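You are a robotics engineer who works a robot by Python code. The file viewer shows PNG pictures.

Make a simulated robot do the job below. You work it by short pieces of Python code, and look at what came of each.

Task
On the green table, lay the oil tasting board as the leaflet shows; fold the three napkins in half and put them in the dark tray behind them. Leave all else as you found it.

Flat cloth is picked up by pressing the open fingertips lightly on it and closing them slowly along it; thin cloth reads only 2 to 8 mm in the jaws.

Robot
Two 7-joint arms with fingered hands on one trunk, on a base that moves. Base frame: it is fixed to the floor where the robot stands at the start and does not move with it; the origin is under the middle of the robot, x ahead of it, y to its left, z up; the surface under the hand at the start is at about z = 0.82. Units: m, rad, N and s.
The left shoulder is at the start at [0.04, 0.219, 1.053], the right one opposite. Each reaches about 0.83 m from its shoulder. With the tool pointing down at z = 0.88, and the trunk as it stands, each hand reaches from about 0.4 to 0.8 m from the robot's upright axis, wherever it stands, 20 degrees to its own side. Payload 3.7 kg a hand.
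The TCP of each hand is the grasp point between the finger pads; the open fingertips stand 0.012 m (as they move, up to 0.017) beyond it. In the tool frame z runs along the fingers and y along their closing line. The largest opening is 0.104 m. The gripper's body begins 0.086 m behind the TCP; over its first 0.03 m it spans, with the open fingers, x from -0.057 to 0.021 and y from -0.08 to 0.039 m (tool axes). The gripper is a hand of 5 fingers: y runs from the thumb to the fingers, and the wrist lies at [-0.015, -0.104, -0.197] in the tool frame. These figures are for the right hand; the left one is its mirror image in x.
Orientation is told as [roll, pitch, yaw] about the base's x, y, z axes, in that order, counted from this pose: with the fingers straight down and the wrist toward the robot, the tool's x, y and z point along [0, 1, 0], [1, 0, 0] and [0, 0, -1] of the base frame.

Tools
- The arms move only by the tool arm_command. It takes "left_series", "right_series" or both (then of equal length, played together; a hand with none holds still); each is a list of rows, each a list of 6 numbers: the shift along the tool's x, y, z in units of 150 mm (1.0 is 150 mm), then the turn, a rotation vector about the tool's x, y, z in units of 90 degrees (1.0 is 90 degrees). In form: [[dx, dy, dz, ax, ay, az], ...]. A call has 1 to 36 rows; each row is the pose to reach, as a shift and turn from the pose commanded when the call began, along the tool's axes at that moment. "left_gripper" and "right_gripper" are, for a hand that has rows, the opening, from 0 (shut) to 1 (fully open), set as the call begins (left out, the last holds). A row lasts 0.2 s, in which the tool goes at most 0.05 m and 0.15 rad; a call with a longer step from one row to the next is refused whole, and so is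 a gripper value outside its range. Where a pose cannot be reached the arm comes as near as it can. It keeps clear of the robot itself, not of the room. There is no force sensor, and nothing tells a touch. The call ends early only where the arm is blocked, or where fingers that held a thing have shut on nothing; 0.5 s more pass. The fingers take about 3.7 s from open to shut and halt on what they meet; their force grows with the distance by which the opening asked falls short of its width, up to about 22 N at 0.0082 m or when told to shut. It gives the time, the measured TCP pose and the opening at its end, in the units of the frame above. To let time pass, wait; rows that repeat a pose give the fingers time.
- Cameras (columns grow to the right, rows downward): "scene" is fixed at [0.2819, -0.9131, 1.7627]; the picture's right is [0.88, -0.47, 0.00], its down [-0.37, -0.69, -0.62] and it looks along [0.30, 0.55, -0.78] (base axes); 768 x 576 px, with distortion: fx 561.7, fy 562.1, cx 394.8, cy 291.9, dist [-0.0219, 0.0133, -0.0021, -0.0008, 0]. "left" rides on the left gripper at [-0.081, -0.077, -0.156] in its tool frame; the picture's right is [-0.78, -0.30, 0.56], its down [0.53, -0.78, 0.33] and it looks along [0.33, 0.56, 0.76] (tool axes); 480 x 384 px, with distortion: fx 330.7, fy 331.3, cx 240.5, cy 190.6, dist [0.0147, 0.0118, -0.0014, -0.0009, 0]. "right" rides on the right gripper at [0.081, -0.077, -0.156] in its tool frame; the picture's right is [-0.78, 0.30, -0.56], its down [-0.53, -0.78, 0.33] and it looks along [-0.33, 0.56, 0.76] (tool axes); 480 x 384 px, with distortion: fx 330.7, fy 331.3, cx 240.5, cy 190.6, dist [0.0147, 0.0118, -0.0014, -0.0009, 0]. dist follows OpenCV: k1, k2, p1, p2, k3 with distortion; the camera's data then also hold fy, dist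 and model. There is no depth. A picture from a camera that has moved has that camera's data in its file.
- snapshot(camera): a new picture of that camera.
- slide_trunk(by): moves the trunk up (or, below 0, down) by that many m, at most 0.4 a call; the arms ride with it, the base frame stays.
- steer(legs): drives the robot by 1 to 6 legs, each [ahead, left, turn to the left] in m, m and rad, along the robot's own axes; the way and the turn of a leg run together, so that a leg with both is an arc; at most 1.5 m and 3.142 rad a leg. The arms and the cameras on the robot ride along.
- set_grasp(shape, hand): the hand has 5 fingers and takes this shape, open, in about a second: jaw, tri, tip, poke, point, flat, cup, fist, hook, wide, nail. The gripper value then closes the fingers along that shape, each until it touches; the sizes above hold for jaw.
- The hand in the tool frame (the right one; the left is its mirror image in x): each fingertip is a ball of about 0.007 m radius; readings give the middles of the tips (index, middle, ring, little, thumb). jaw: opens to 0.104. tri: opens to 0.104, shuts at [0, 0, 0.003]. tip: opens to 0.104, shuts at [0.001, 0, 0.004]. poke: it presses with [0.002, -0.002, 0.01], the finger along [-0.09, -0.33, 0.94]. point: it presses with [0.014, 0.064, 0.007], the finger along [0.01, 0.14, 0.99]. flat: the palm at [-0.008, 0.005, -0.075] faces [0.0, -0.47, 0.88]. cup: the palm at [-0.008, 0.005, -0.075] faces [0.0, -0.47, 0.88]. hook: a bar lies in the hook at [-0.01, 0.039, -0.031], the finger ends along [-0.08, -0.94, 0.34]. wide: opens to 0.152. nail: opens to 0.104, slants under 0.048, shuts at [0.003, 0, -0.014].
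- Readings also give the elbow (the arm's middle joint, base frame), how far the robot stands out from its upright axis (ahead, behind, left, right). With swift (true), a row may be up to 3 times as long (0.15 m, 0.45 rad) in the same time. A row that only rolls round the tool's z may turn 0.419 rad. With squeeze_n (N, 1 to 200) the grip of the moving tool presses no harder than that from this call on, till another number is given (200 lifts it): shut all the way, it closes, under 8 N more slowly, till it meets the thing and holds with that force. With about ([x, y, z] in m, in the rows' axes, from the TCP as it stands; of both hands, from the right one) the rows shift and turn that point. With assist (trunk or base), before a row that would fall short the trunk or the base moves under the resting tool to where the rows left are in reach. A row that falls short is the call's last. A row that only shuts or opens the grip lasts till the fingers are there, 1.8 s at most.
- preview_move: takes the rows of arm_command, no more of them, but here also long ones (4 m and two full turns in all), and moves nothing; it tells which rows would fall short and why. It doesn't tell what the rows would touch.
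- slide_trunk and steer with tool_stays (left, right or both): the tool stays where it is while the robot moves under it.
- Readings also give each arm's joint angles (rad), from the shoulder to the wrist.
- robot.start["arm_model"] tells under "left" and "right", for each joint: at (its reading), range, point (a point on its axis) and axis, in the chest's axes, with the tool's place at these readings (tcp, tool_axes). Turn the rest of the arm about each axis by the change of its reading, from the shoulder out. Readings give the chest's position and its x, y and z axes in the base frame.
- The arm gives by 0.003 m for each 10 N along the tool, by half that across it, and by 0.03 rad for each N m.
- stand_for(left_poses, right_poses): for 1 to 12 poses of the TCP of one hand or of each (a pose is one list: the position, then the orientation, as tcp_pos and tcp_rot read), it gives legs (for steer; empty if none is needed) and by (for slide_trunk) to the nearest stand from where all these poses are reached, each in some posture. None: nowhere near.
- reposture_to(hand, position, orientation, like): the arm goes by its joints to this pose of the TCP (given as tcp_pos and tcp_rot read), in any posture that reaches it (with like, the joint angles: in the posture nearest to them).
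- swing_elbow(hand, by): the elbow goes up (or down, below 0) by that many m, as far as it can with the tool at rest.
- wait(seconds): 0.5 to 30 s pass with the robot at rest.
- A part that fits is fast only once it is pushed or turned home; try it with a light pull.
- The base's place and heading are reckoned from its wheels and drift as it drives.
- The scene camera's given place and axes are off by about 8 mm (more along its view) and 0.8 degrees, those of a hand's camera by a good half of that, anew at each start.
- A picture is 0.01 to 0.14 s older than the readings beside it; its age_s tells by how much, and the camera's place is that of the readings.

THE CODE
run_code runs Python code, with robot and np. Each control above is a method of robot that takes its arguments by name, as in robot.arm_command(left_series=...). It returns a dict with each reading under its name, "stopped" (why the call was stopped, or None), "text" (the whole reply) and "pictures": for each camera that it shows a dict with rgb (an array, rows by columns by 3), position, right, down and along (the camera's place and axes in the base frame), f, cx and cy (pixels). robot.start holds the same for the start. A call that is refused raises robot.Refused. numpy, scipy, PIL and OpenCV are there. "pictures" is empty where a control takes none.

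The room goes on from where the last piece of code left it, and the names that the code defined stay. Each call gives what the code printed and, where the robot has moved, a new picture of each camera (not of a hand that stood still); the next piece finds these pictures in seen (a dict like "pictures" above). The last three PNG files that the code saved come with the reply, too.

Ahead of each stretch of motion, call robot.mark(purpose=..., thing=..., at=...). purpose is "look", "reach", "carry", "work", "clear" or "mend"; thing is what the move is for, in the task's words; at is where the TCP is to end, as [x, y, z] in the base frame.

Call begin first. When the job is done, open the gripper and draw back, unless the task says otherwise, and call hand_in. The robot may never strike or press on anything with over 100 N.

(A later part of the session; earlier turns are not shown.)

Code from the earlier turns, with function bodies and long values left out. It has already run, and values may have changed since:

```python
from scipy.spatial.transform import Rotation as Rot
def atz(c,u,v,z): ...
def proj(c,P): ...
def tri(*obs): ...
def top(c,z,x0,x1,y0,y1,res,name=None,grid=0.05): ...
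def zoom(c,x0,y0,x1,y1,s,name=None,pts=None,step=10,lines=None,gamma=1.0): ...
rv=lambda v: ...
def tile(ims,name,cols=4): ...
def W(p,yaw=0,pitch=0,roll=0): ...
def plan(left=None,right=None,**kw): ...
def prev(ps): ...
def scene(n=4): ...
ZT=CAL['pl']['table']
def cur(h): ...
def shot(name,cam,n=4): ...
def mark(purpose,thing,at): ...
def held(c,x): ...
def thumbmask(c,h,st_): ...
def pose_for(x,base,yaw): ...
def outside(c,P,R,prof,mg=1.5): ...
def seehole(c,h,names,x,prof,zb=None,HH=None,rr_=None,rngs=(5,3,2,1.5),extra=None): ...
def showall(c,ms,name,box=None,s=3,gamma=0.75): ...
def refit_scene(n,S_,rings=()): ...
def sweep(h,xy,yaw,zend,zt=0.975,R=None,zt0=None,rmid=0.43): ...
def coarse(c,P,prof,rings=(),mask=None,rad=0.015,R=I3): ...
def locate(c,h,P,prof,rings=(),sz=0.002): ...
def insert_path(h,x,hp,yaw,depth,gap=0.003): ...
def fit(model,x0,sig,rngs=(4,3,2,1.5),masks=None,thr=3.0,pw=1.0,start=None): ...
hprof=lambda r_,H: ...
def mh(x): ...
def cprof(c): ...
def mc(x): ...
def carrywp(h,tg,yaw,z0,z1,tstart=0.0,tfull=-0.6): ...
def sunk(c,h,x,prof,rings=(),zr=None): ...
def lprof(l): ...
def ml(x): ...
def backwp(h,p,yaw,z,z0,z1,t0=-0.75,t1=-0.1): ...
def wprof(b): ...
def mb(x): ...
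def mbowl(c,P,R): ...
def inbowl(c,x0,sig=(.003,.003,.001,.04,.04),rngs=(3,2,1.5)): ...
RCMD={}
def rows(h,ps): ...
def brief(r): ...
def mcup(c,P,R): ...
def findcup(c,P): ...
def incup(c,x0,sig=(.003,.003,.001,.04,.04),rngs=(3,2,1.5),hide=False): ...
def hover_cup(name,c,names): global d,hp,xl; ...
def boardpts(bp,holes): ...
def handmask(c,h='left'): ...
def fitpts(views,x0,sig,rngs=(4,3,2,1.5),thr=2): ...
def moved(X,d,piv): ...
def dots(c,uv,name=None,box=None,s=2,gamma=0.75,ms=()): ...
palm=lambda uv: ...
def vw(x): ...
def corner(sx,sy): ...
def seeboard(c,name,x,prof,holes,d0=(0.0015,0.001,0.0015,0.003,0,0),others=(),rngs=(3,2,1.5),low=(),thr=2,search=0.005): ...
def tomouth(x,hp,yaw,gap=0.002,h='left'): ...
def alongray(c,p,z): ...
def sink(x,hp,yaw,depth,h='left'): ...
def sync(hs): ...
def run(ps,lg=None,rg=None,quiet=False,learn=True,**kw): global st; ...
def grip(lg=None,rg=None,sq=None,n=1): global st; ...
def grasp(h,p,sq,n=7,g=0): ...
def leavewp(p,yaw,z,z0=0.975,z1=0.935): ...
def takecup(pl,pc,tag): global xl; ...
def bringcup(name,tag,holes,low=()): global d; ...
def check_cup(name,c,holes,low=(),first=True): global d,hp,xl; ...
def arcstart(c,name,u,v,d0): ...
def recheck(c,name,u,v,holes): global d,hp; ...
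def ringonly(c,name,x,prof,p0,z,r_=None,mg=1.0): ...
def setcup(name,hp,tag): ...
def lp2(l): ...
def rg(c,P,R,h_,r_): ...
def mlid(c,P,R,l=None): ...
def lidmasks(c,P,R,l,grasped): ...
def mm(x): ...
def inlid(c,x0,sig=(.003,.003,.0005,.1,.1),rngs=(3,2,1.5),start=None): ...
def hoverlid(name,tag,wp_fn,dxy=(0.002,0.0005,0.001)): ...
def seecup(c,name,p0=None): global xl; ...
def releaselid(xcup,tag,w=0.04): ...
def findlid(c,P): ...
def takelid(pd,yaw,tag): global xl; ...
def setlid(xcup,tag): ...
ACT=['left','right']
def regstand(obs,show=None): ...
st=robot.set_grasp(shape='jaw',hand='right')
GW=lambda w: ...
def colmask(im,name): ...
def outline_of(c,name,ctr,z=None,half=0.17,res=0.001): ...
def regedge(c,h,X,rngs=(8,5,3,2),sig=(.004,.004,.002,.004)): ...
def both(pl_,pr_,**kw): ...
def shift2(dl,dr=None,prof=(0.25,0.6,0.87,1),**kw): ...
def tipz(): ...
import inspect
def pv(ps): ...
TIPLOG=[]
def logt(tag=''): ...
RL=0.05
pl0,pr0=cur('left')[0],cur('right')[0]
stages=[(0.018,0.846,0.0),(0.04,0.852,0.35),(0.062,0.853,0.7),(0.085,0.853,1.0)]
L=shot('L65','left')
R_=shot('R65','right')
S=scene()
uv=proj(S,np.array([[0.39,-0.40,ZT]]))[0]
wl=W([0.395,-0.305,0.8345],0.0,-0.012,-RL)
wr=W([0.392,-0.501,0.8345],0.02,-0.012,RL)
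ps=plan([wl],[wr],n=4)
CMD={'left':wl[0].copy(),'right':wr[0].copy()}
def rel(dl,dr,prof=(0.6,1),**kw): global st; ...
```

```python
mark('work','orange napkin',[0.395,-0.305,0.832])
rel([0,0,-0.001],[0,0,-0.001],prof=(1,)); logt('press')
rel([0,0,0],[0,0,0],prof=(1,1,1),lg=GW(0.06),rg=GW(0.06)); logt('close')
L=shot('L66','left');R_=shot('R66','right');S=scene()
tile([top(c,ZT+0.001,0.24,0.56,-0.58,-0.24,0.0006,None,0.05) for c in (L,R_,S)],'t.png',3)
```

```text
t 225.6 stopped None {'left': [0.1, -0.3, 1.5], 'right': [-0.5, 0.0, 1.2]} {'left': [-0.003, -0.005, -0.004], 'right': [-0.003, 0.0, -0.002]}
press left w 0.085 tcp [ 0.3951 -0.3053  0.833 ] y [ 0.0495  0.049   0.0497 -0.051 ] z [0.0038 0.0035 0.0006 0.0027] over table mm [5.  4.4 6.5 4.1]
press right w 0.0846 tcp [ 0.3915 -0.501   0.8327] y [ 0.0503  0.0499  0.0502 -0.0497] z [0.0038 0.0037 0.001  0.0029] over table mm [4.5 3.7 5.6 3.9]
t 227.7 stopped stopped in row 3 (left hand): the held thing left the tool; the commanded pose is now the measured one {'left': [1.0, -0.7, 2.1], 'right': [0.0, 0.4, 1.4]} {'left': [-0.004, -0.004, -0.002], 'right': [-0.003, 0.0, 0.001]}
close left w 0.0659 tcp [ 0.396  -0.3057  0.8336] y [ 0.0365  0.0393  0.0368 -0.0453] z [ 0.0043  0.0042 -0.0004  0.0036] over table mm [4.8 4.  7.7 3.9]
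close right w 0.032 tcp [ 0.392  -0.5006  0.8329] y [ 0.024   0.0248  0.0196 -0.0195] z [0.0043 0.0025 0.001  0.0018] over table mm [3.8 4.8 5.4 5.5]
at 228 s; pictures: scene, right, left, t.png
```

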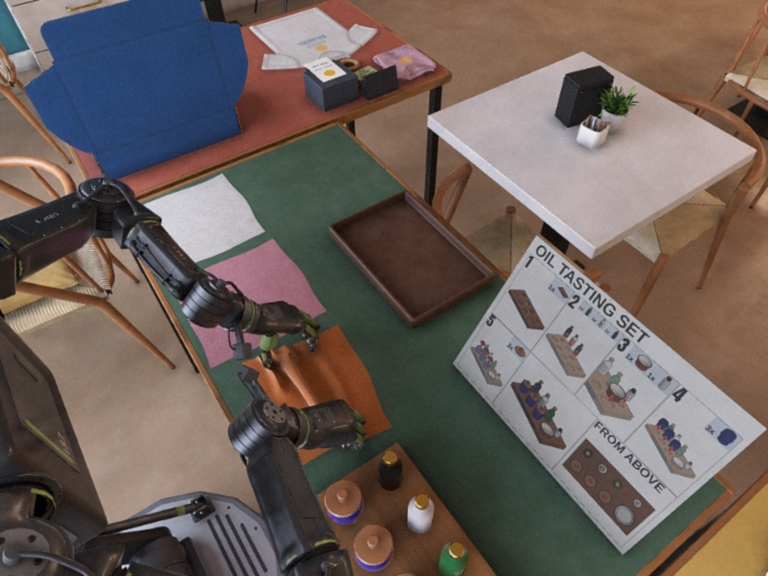

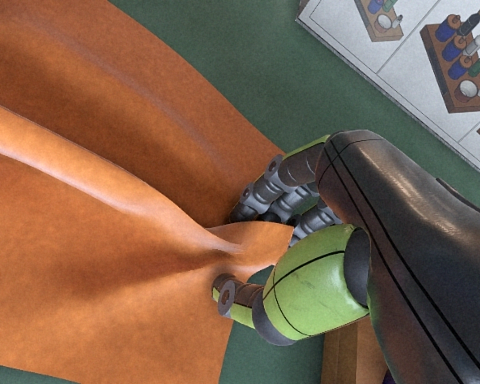

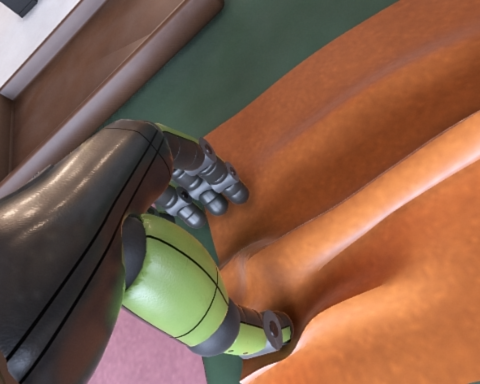

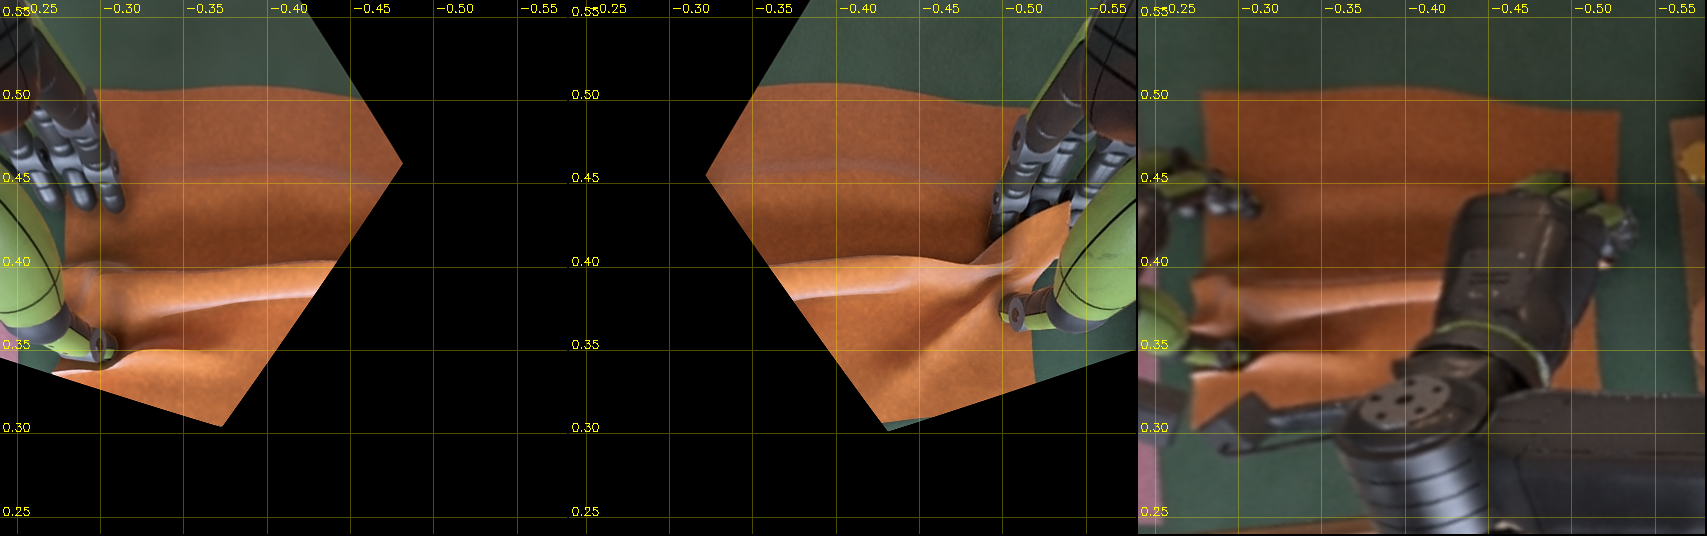

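```python
for h in ACT: RCMD[h]=cur(h)[1]; CMD[h]=cur(h)[0].copy()
rel([0,0,-0.0012],[0,0,-0.0005],prof=(1,)*12,lg=0,rg=0,squeeze_n=12); logt('shut')
L=shot('L67','left');R_=shot('R67','right');S=scene()
tile([top(c,ZT+0.001,0.24,0.56,-0.58,-0.24,0.0006,None,0.05) for c in (L,R_,S)],'t.png',3)
tile([zoom(L,160,150,360,330,4,step=20),zoom(R_,125,150,325,330,4,step=20)],'z.png',2)
```

```text
t 230.7 stopped None {'left': [0.3, 0.4, 1.1], 'right': [0.6, 0.4, 1.3]} {'left': [-0.001, 0.0, -0.0], 'right': [0.0, -0.004, 0.001]}
shut left w 0.058 tcp [ 0.3963 -0.3054  0.8335] y [ 0.0365  0.0357  0.0368 -0.0359] z [ 0.0043  0.0046 -0.0004  0.0034] over table mm [4.7 3.5 7.6 4.2]
shut right w 0.0083 tcp [ 0.3926 -0.5002  0.8337] y [ 0.0111  0.0127  0.0091 -0.004 ] z [ 0.0041  0.0034 -0.0002  0.0014] over table mm [4.7 4.6 7.4 6.9]
at 231 s; pictures: scene, right, left, t.png, z.png
```

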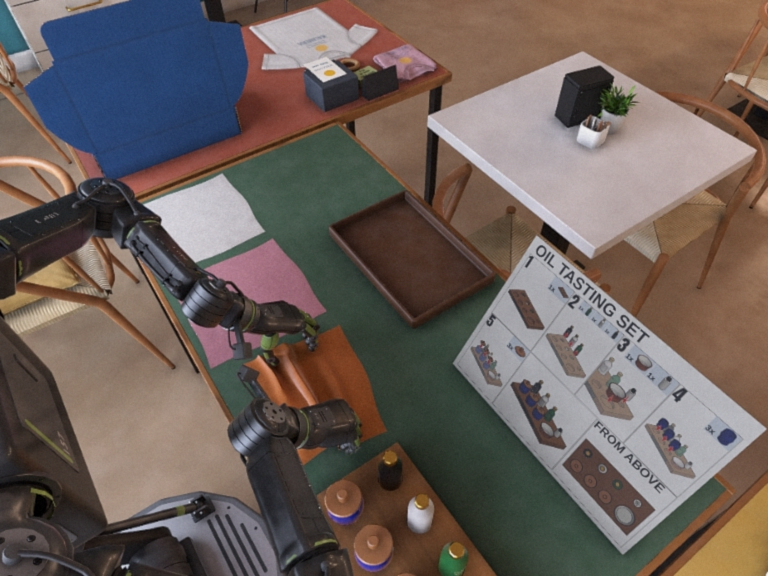

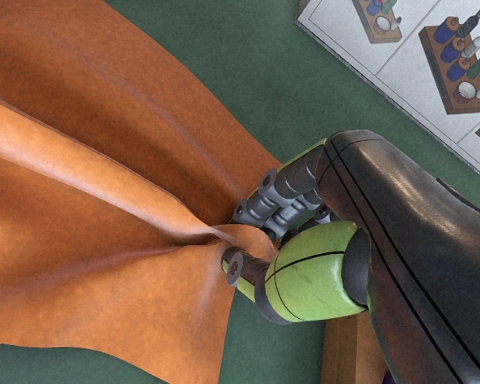

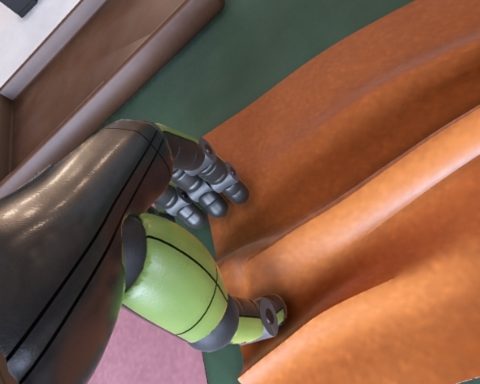

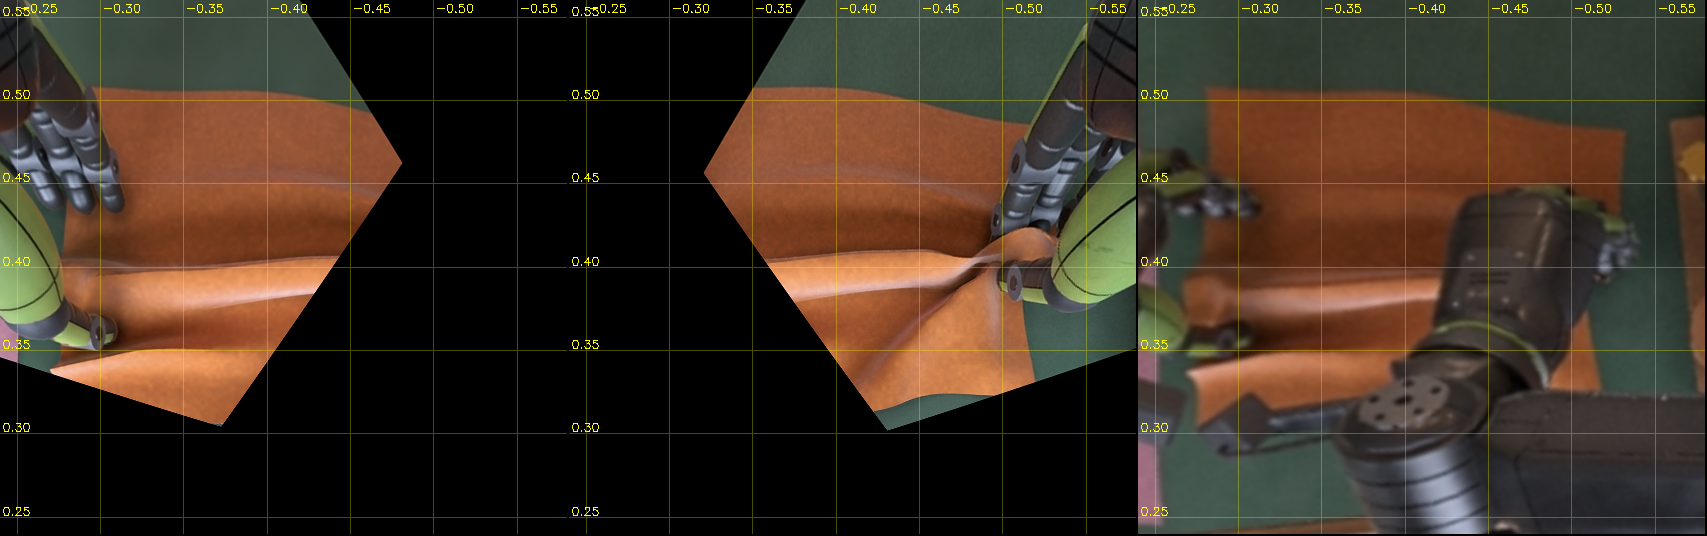

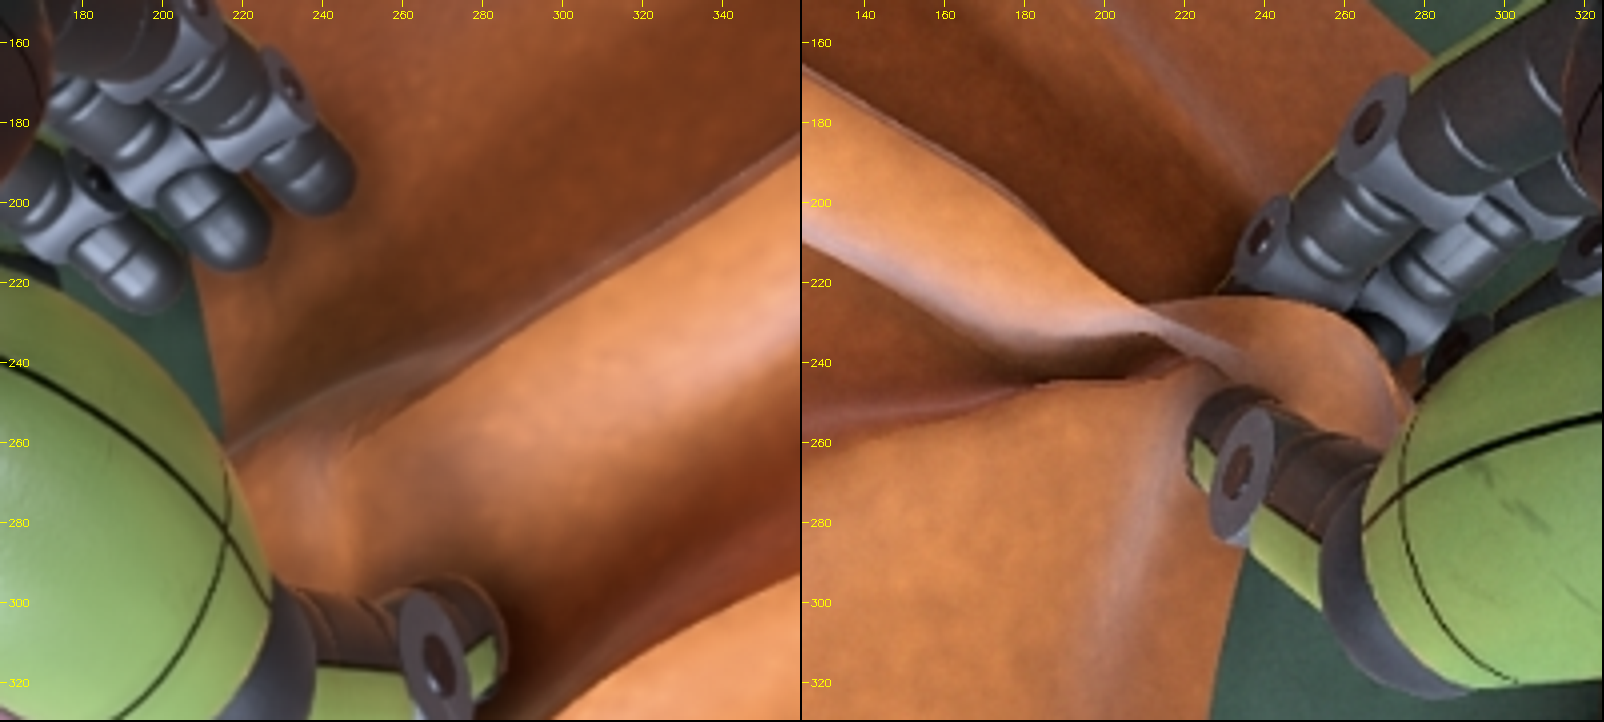

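```python
def rel1(h,d,prof=(1,),g=None,**kw):
    global st
    R=RCMD[h]; a={h+'_series':[list(map(float,np.r_[R.T@(np.array(d,float)*s)/0.15,0,0,0])) for s in prof]}; CMD[h]=CMD[h]+np.array(d,float)
    if g is not None: a[h+'_gripper']=float(g)
    st=robot.arm_command(**a,**kw); sync(ACT); print('t',st['time_s'],'stopped',st['stopped'],{h:((cur(h)[0]-CMD[h])*1000).round(1).tolist() for h in ACT})
rel1('left',[0,0,0.0003],prof=(1,)*11,g=0,squeeze_n=200); logt('shut')
L=shot('L68','left');R_=shot('R68','right');S=scene()
tile([top(c,ZT+0.001,0.24,0.56,-0.58,-0.24,0.0006,None,0.05) for c in (L,R_,S)],'t.png',3)
tile([zoom(L,160,150,360,330,4,step=20),zoom(R_,125,150,325,330,4,step=20)],'z.png',2)
```

```text
t 233.0 stopped None {'left': [0.5, 0.3, 1.5], 'right': [0.5, 0.4, 1.0]}
shut left w 0.0634 tcp [ 0.3965 -0.3054  0.8342] y [ 0.0365  0.0357  0.0368 -0.0377] z [ 0.0043  0.0046 -0.0004  0.0038] over table mm [5.4 4.1 8.3 4.5]
shut right w 0.0083 tcp [ 0.3925 -0.5003  0.8334] y [ 0.0111  0.0122  0.007  -0.004 ] z [0.0041 0.0029 0.0004 0.0014] over table mm [4.4 4.7 6.4 6.7]
at 233 s; pictures: scene, t.png, z.png
```

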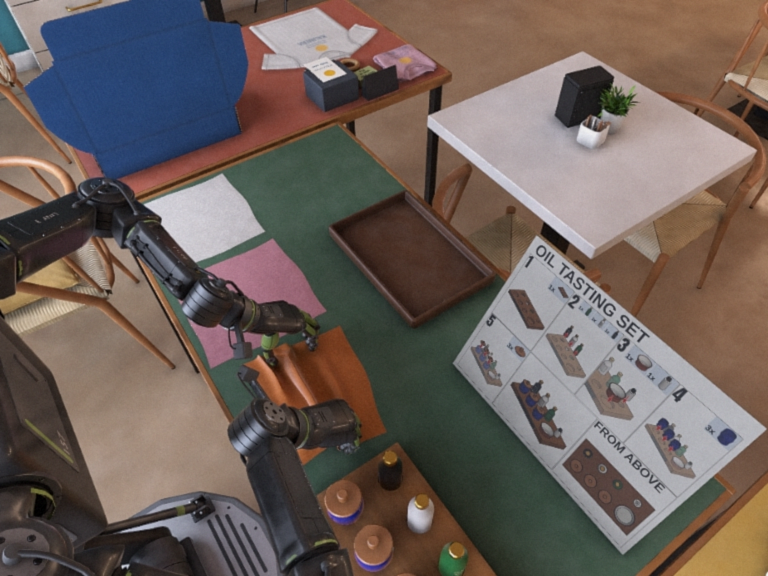

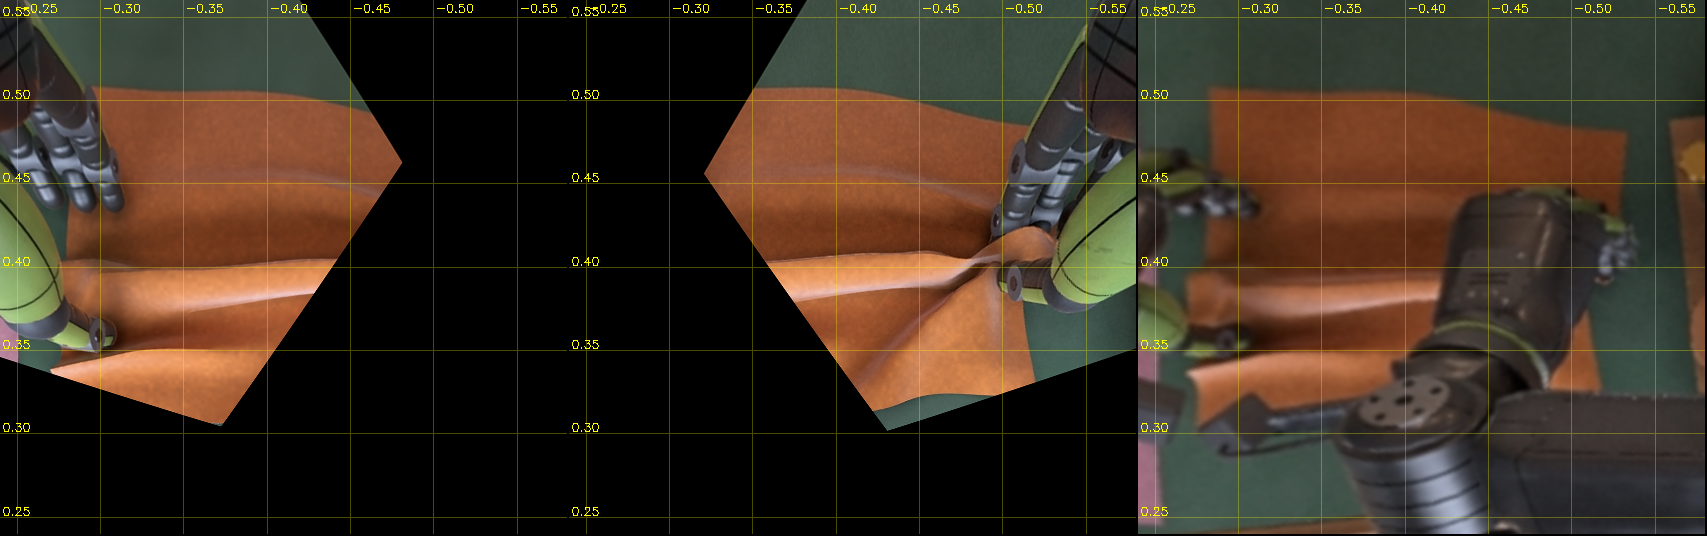

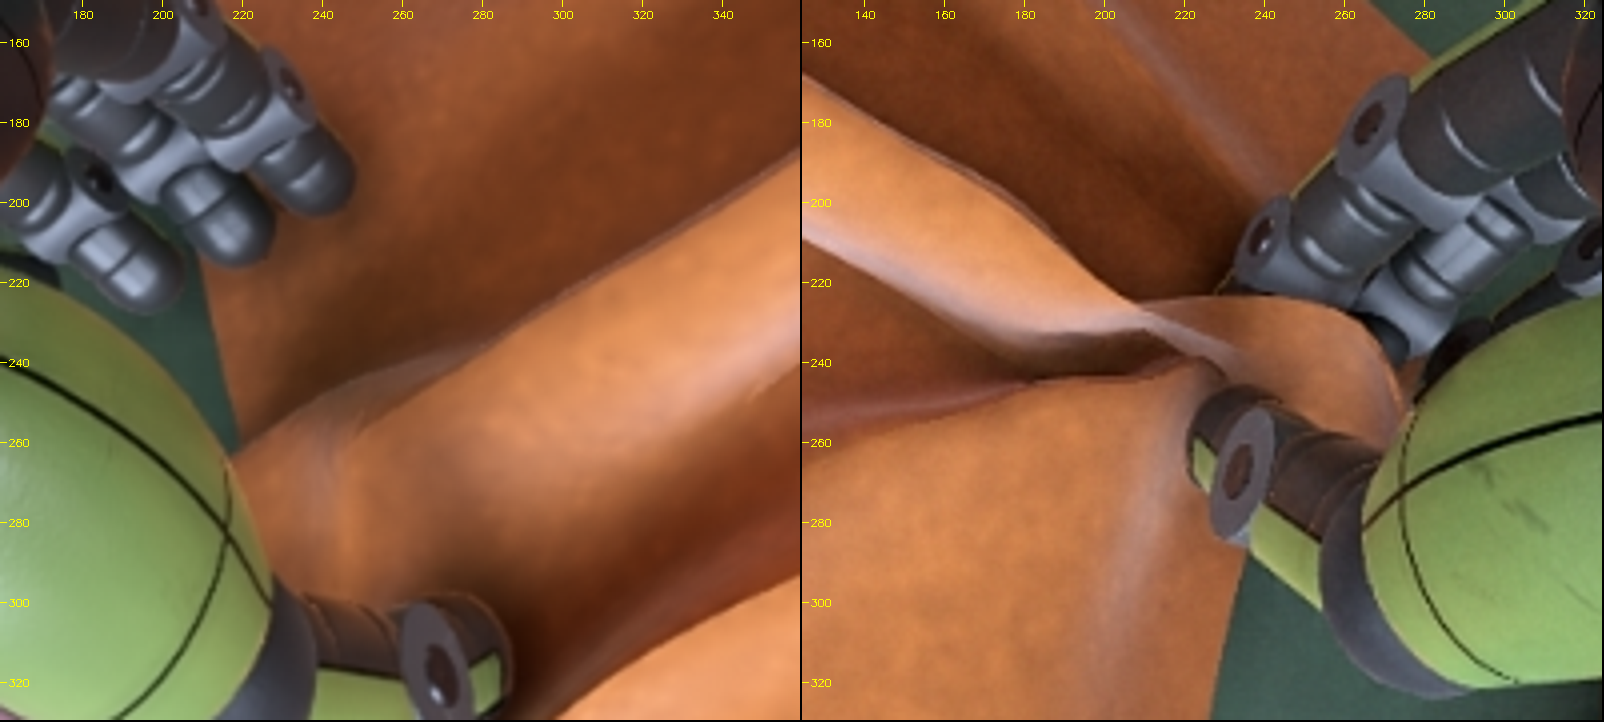

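```python
rel1('left',[0,0,0.001],prof=(0.6,)+(1,)*10,g=0,squeeze_n=14); logt('shut')
L=shot('L69','left');R_=shot('R69','right');S=scene()
tile([top(c,ZT+0.001,0.24,0.56,-0.58,-0.24,0.0006,None,0.05) for c in (L,R_,S)],'t.png',3)
tile([zoom(L,160,150,360,330,4,step=20),zoom(R_,125,150,325,330,4,step=20)],'z.png',2)
```

```text
t 236.0 stopped None {'left': [-0.0, 0.4, 0.1], 'right': [0.4, 0.4, 1.0]}
shut left w 0.0598 tcp [ 0.3959 -0.3054  0.8337] y [ 0.0365  0.0357  0.0368 -0.0375] z [ 0.0043  0.0046 -0.0004  0.0028] over table mm [4.9 3.7 7.9 5. ]
shut right w 0.0079 tcp [ 0.3924 -0.5002  0.8333] y [ 0.0111  0.0122  0.007  -0.004 ] z [0.0041 0.0029 0.0004 0.0014] over table mm [4.3 4.7 6.4 6.6]
at 236 s; pictures: scene, t.png, z.png
```

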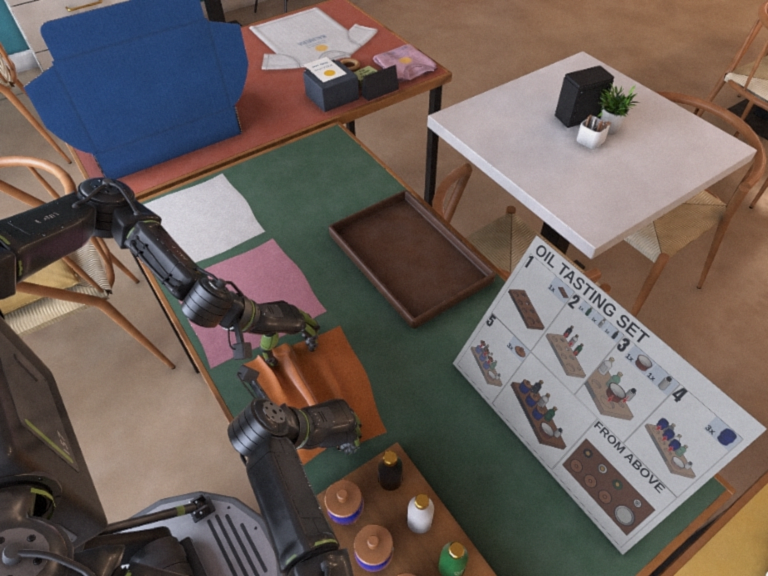

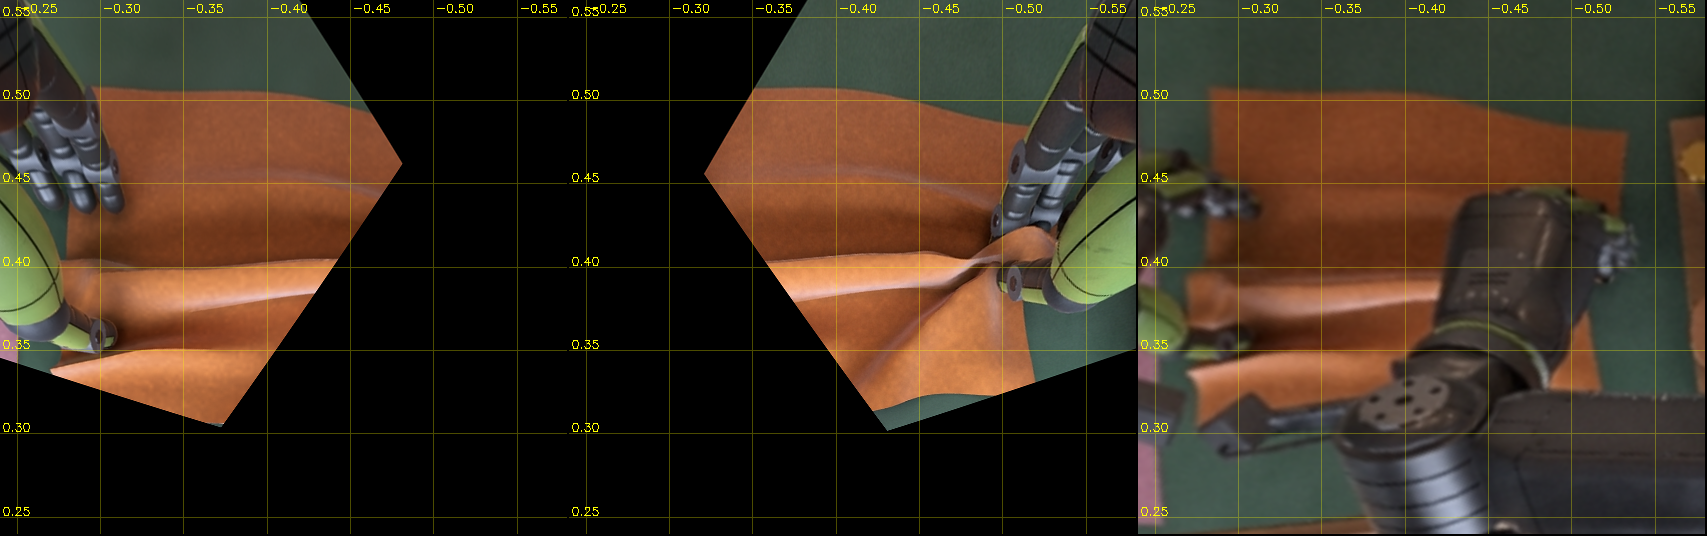

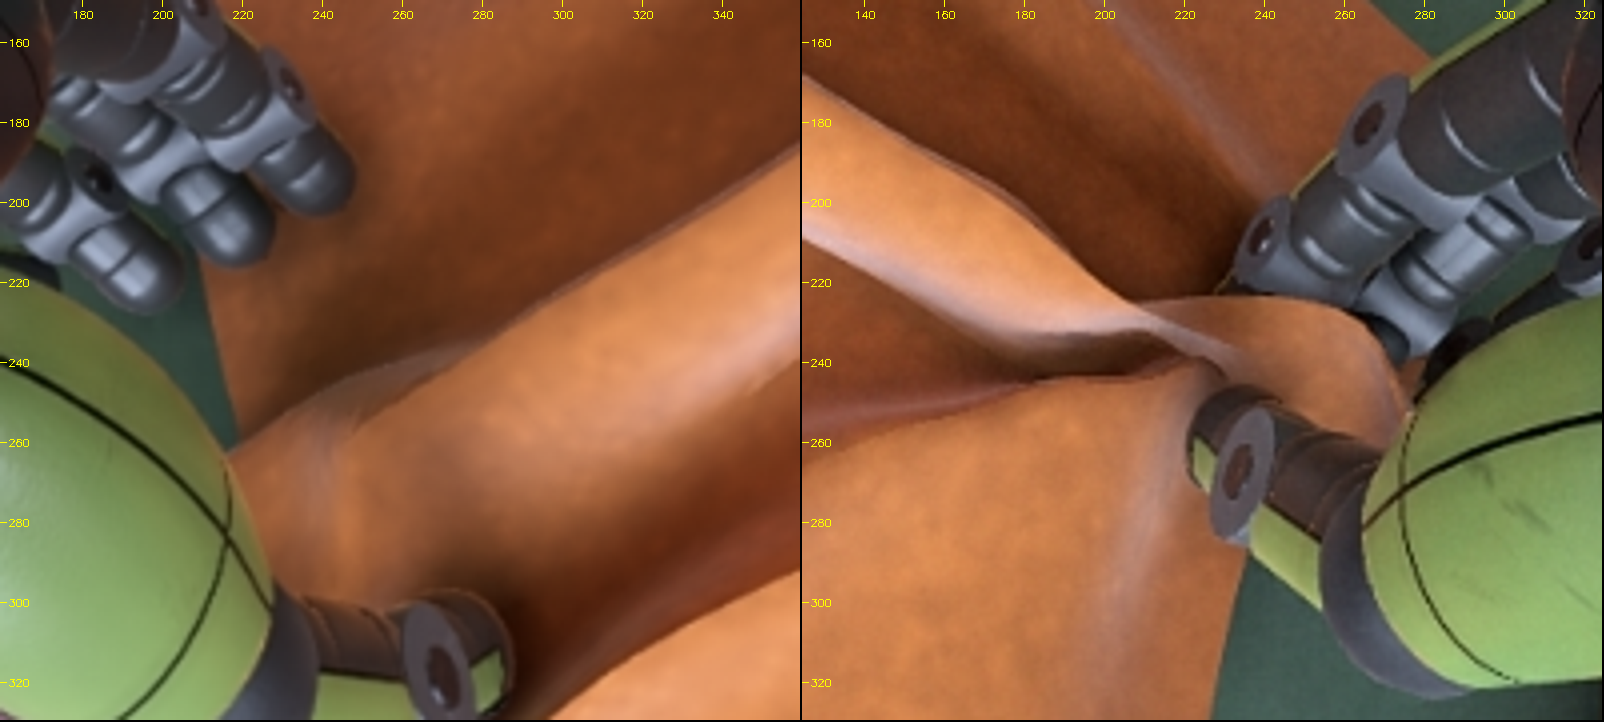

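```python
mark('mend','orange napkin',[0.396,-0.305,0.833])
rel1('left',[0,0,0.001],prof=(1,1),g=GW(0.068),squeeze_n=200); logt('open')
rel1('left',[0,0,-0.002],prof=(1,),squeeze_n=200); logt('press')
rel1('left',[0,0,0],prof=(1,)*13,g=0,squeeze_n=14); logt('shut')
L=shot('L70','left');R_=shot('R70','right');S=scene()
tile([top(c,ZT+0.001,0.24,0.56,-0.58,-0.24,0.0006,None,0.05) for c in (L,R_,S)],'t.png',3)
tile([zoom(L,160,150,360,330,4,step=20),zoom(R_,125,150,325,330,4,step=20)],'z.png',2)
```

```text
t 236.6 stopped None {'left': [-0.3, 0.2, -0.0], 'right': [0.4, 0.4, 0.9]}
open left w 0.067 tcp [ 0.3957 -0.3056  0.8346] y [ 0.0405  0.0416  0.0408 -0.0435] z [0.0036 0.0036 0.0007 0.0033] over table mm [6.7 5.8 7.8 5.2]
open right w 0.0079 tcp [ 0.3924 -0.5002  0.8333] y [ 0.0111  0.0122  0.007  -0.004 ] z [0.0041 0.0029 0.0004 0.0014] over table mm [4.3 4.6 6.3 6.6]
t 237.6 stopped None {'left': [0.4, 0.3, 0.7], 'right': [0.3, 0.3, 0.9]}
press left w 0.067 tcp [ 0.3964 -0.3054  0.8333] y [ 0.0405  0.0416  0.0408 -0.0435] z [0.0036 0.0036 0.0007 0.0033] over table mm [5.4 4.4 6.4 4. ]
press right w 0.0079 tcp [ 0.3924 -0.5003  0.8333] y [ 0.0111  0.0122  0.007  -0.004 ] z [0.0041 0.0029 0.0004 0.0014] over table mm [4.3 4.6 6.3 6.6]
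t 243.1 stopped None {'left': [-0.2, -1.1, 1.0], 'right': [0.3, 0.3, 1.0]}
shut left w 0.0036 tcp [ 0.3958 -0.3068  0.8337] y [-0.0025 -0.0011 -0.0004 -0.0151] z [0.0019 0.0013 0.0009 0.0018] over table mm [6.5 6.4 5.9 6.2]
shut right w 0.0079 tcp [ 0.3923 -0.5003  0.8334] y [ 0.0111  0.0122  0.007  -0.004 ] z [0.0041 0.0029 0.0004 0.0014] over table mm [4.3 4.7 6.4 6.6]
at 243 s; pictures: scene, left, t.png, z.png
```

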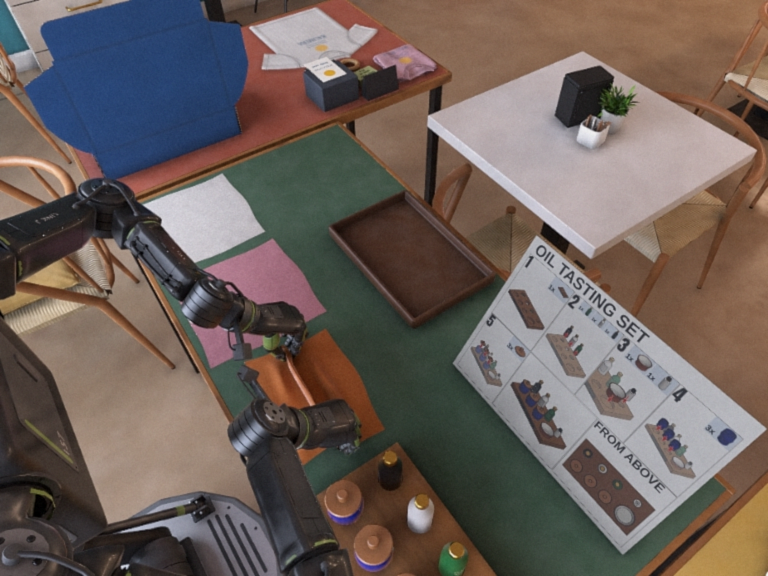

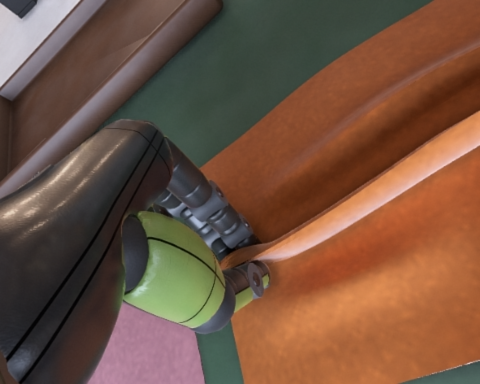

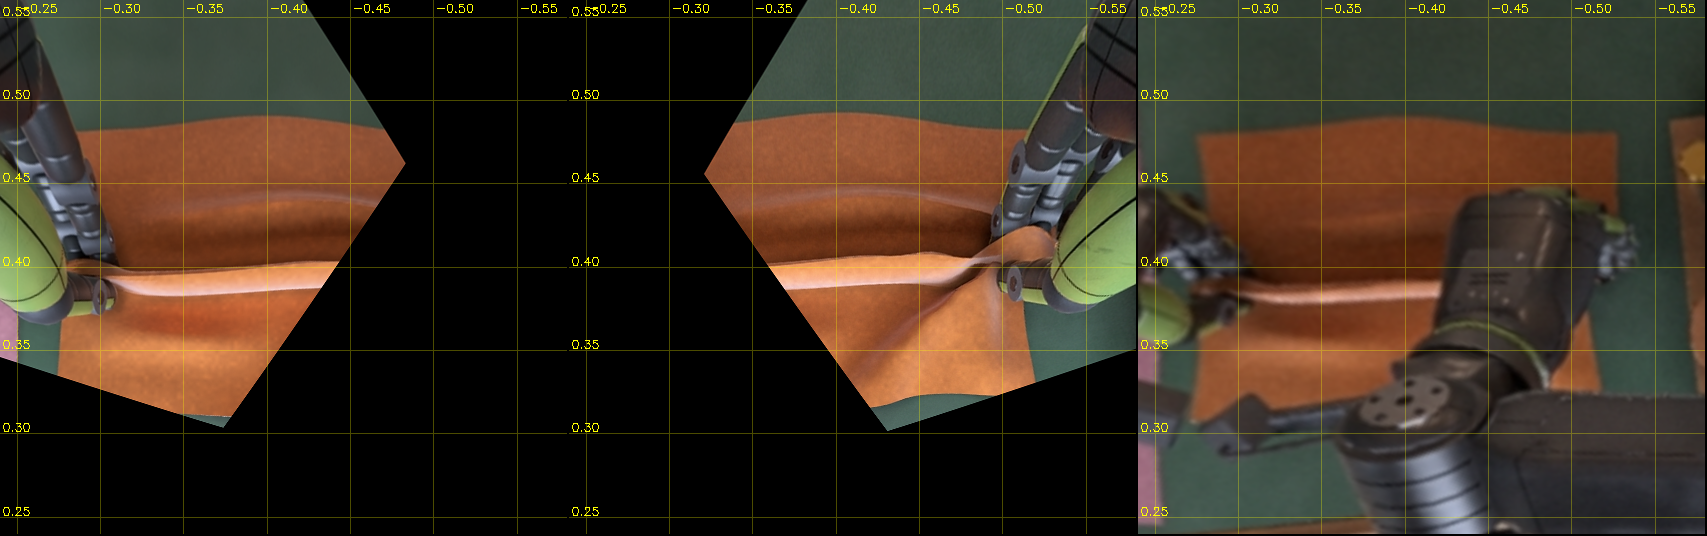

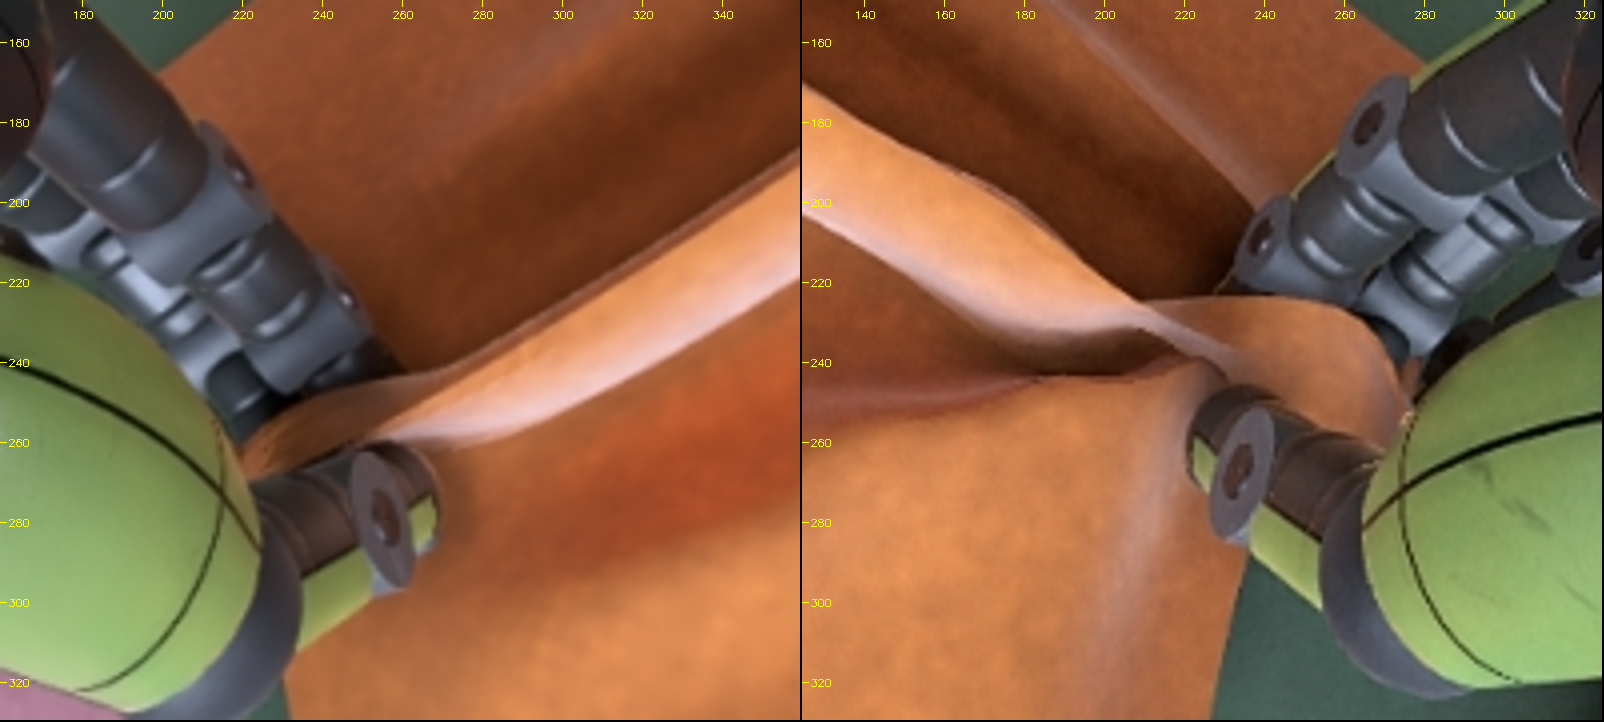

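```python
def grab_pair(yaw0):
    """remember both hands relative to the cloth frame (origin between the TCPs)"""
    global PAIR
    c=(cur('left')[0]+cur('right')[0])/2; Rc=rv([0,0,yaw0]); PAIR={h:(Rc.T@(cur(h)[0]-c),Rc.T@RCMD.get(h,cur(h)[1])) for h in ACT}; return c
def pairpose(c,yaw,pitch=0):
    Rc=rv([0,0,yaw])@rv([0,pitch,0]); return {h:(np.array(c,float)+Rc@PAIR[h][0],Rc@PAIR[h][1]) for h in ACT}
def pairplan(wps,**kw):
    P=[pairpose(*w_) for w_ in wps]; return plan([p['left'] for p in P],[p['right'] for p in P],**kw)
c0=grab_pair(0.0); print(c0)
ps=pairplan([([c0[0],c0[1],0.92],0.0),([c0[0]+0.03,c0[1]+0.01,0.965],0.10)],v=0.025,acc=0.008)
if prev(ps):
    mark('work','orange napkin',ps['left'][-1][0]); run(ps,learn=False); logt('lift')
L=shot('L71','left');R_=shot('R71','right');S=scene()
uv=proj(S,np.array([[0.42,-0.39,0.92]]))[0]
zoom(S,uv[0]-110,uv[1]-90,uv[0]+110,uv[1]+100,4,'s.png',step=20,gamma=0.8);
```

```text
[ 0.3941 -0.4036  0.8335]
preview 9 rows: ['every row is in reach']
  left miss mm [-0.1  0.8 -0.6] rot [-0.001  0.001 -0.007]
  right miss mm [-0.4 -0.8 -1.1] rot [-0.     0.    -0.001]
t 245.5 stopped None base [-0.0367, -0.4258, 0.114] chest z 1.1715
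  left [ 0.416  -0.2963  0.9645] [-0.055 -0.015  0.091] w 0.0014 q [1.361, 0.644, -1.374, 2.101, 0.815, -1.546, 1.393] el [0.219, -0.0029, 1.1211]
  right [ 0.4315 -0.4908  0.9638] [ 0.047 -0.011  0.12 ] w 0.0076 q [1.326, 0.744, -1.335, 2.155, -2.318, 1.538, -1.794] el [0.2901, -0.8141, 1.1171]
lift left w 0.0014 tcp [ 0.416  -0.2963  0.9645] y [-0.0005  0.0003 -0.0004 -0.0151] z [0.0018 0.0026 0.0009 0.0027] over table mm [137.5 136.  136.8 136.2]
lift right w 0.0076 tcp [ 0.4315 -0.4908  0.9638] y [ 0.0111  0.0119  0.0062 -0.0047] z [ 0.0041  0.0034 -0.0003  0.0008] over table mm [134.7 134.6 137.5 137.7]
at 246 s; pictures: scene, right, left, s.png
```

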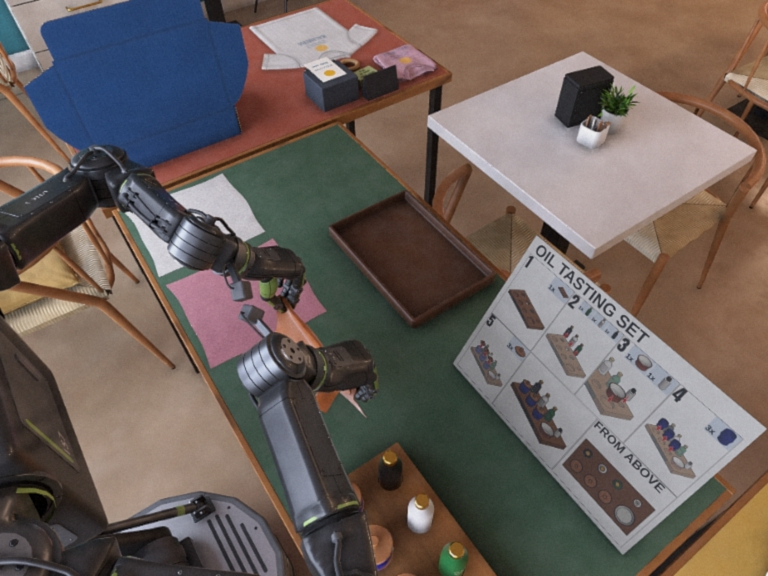

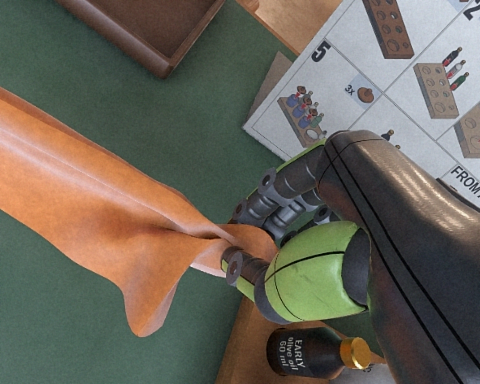

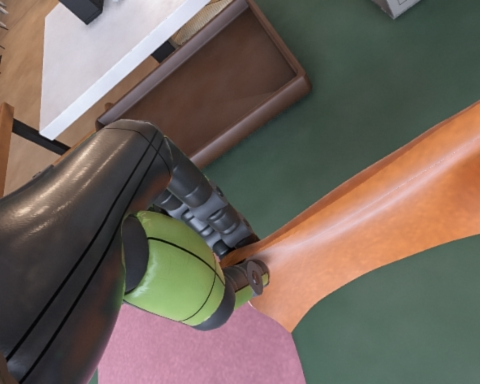

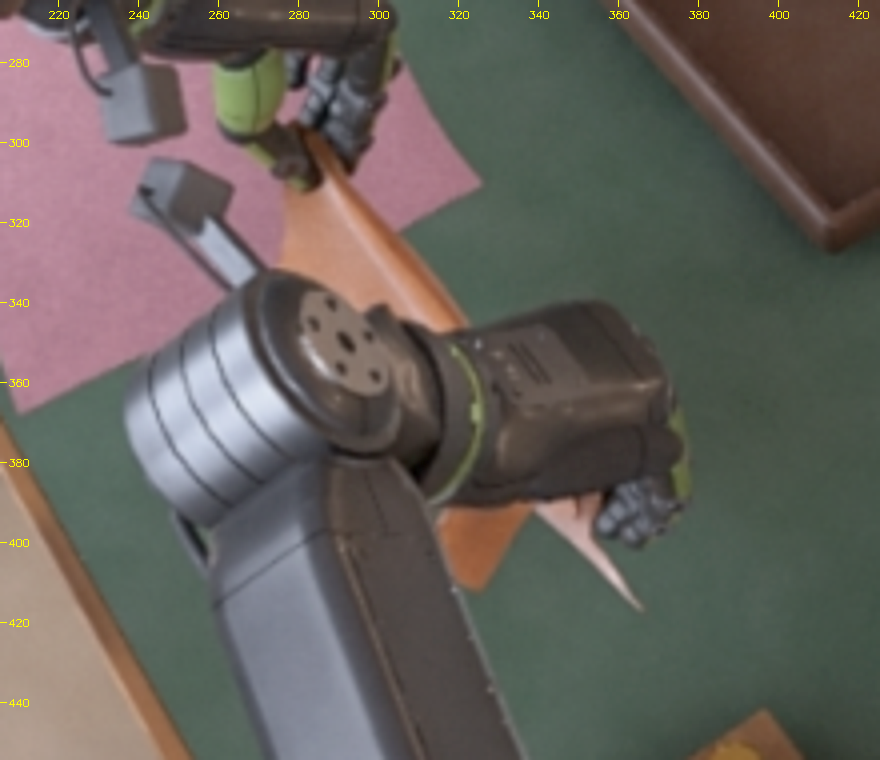

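```python
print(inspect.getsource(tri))
tile([zoom(R_,0,80,300,350,3.2,step=20),zoom(L,200,90,480,350,3.2,step=20)],'z.png',2)
for z in (0.86,0.875,0.89,0.91): print(z,'NR scene',atz(S,(325,412),z).round(3),'right',atz(R_,(141,336),z).round(3),'| FR',atz(S,(366,417),z).round(3),'| NL left',atz(L,(291,333),z).round(3),atz(L,(251,305),z).round(3))
```

```text
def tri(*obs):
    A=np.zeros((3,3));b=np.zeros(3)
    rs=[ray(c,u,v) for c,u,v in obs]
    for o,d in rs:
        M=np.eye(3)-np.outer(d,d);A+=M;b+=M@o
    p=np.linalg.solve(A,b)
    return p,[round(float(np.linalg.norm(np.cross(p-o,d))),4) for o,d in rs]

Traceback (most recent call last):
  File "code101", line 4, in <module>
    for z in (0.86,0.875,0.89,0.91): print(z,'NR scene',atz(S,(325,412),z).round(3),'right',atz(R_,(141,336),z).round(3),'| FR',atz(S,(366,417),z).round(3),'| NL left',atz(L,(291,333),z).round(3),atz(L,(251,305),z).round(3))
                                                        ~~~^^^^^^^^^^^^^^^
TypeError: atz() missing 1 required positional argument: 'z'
at 246 s; pictures: z.png
```

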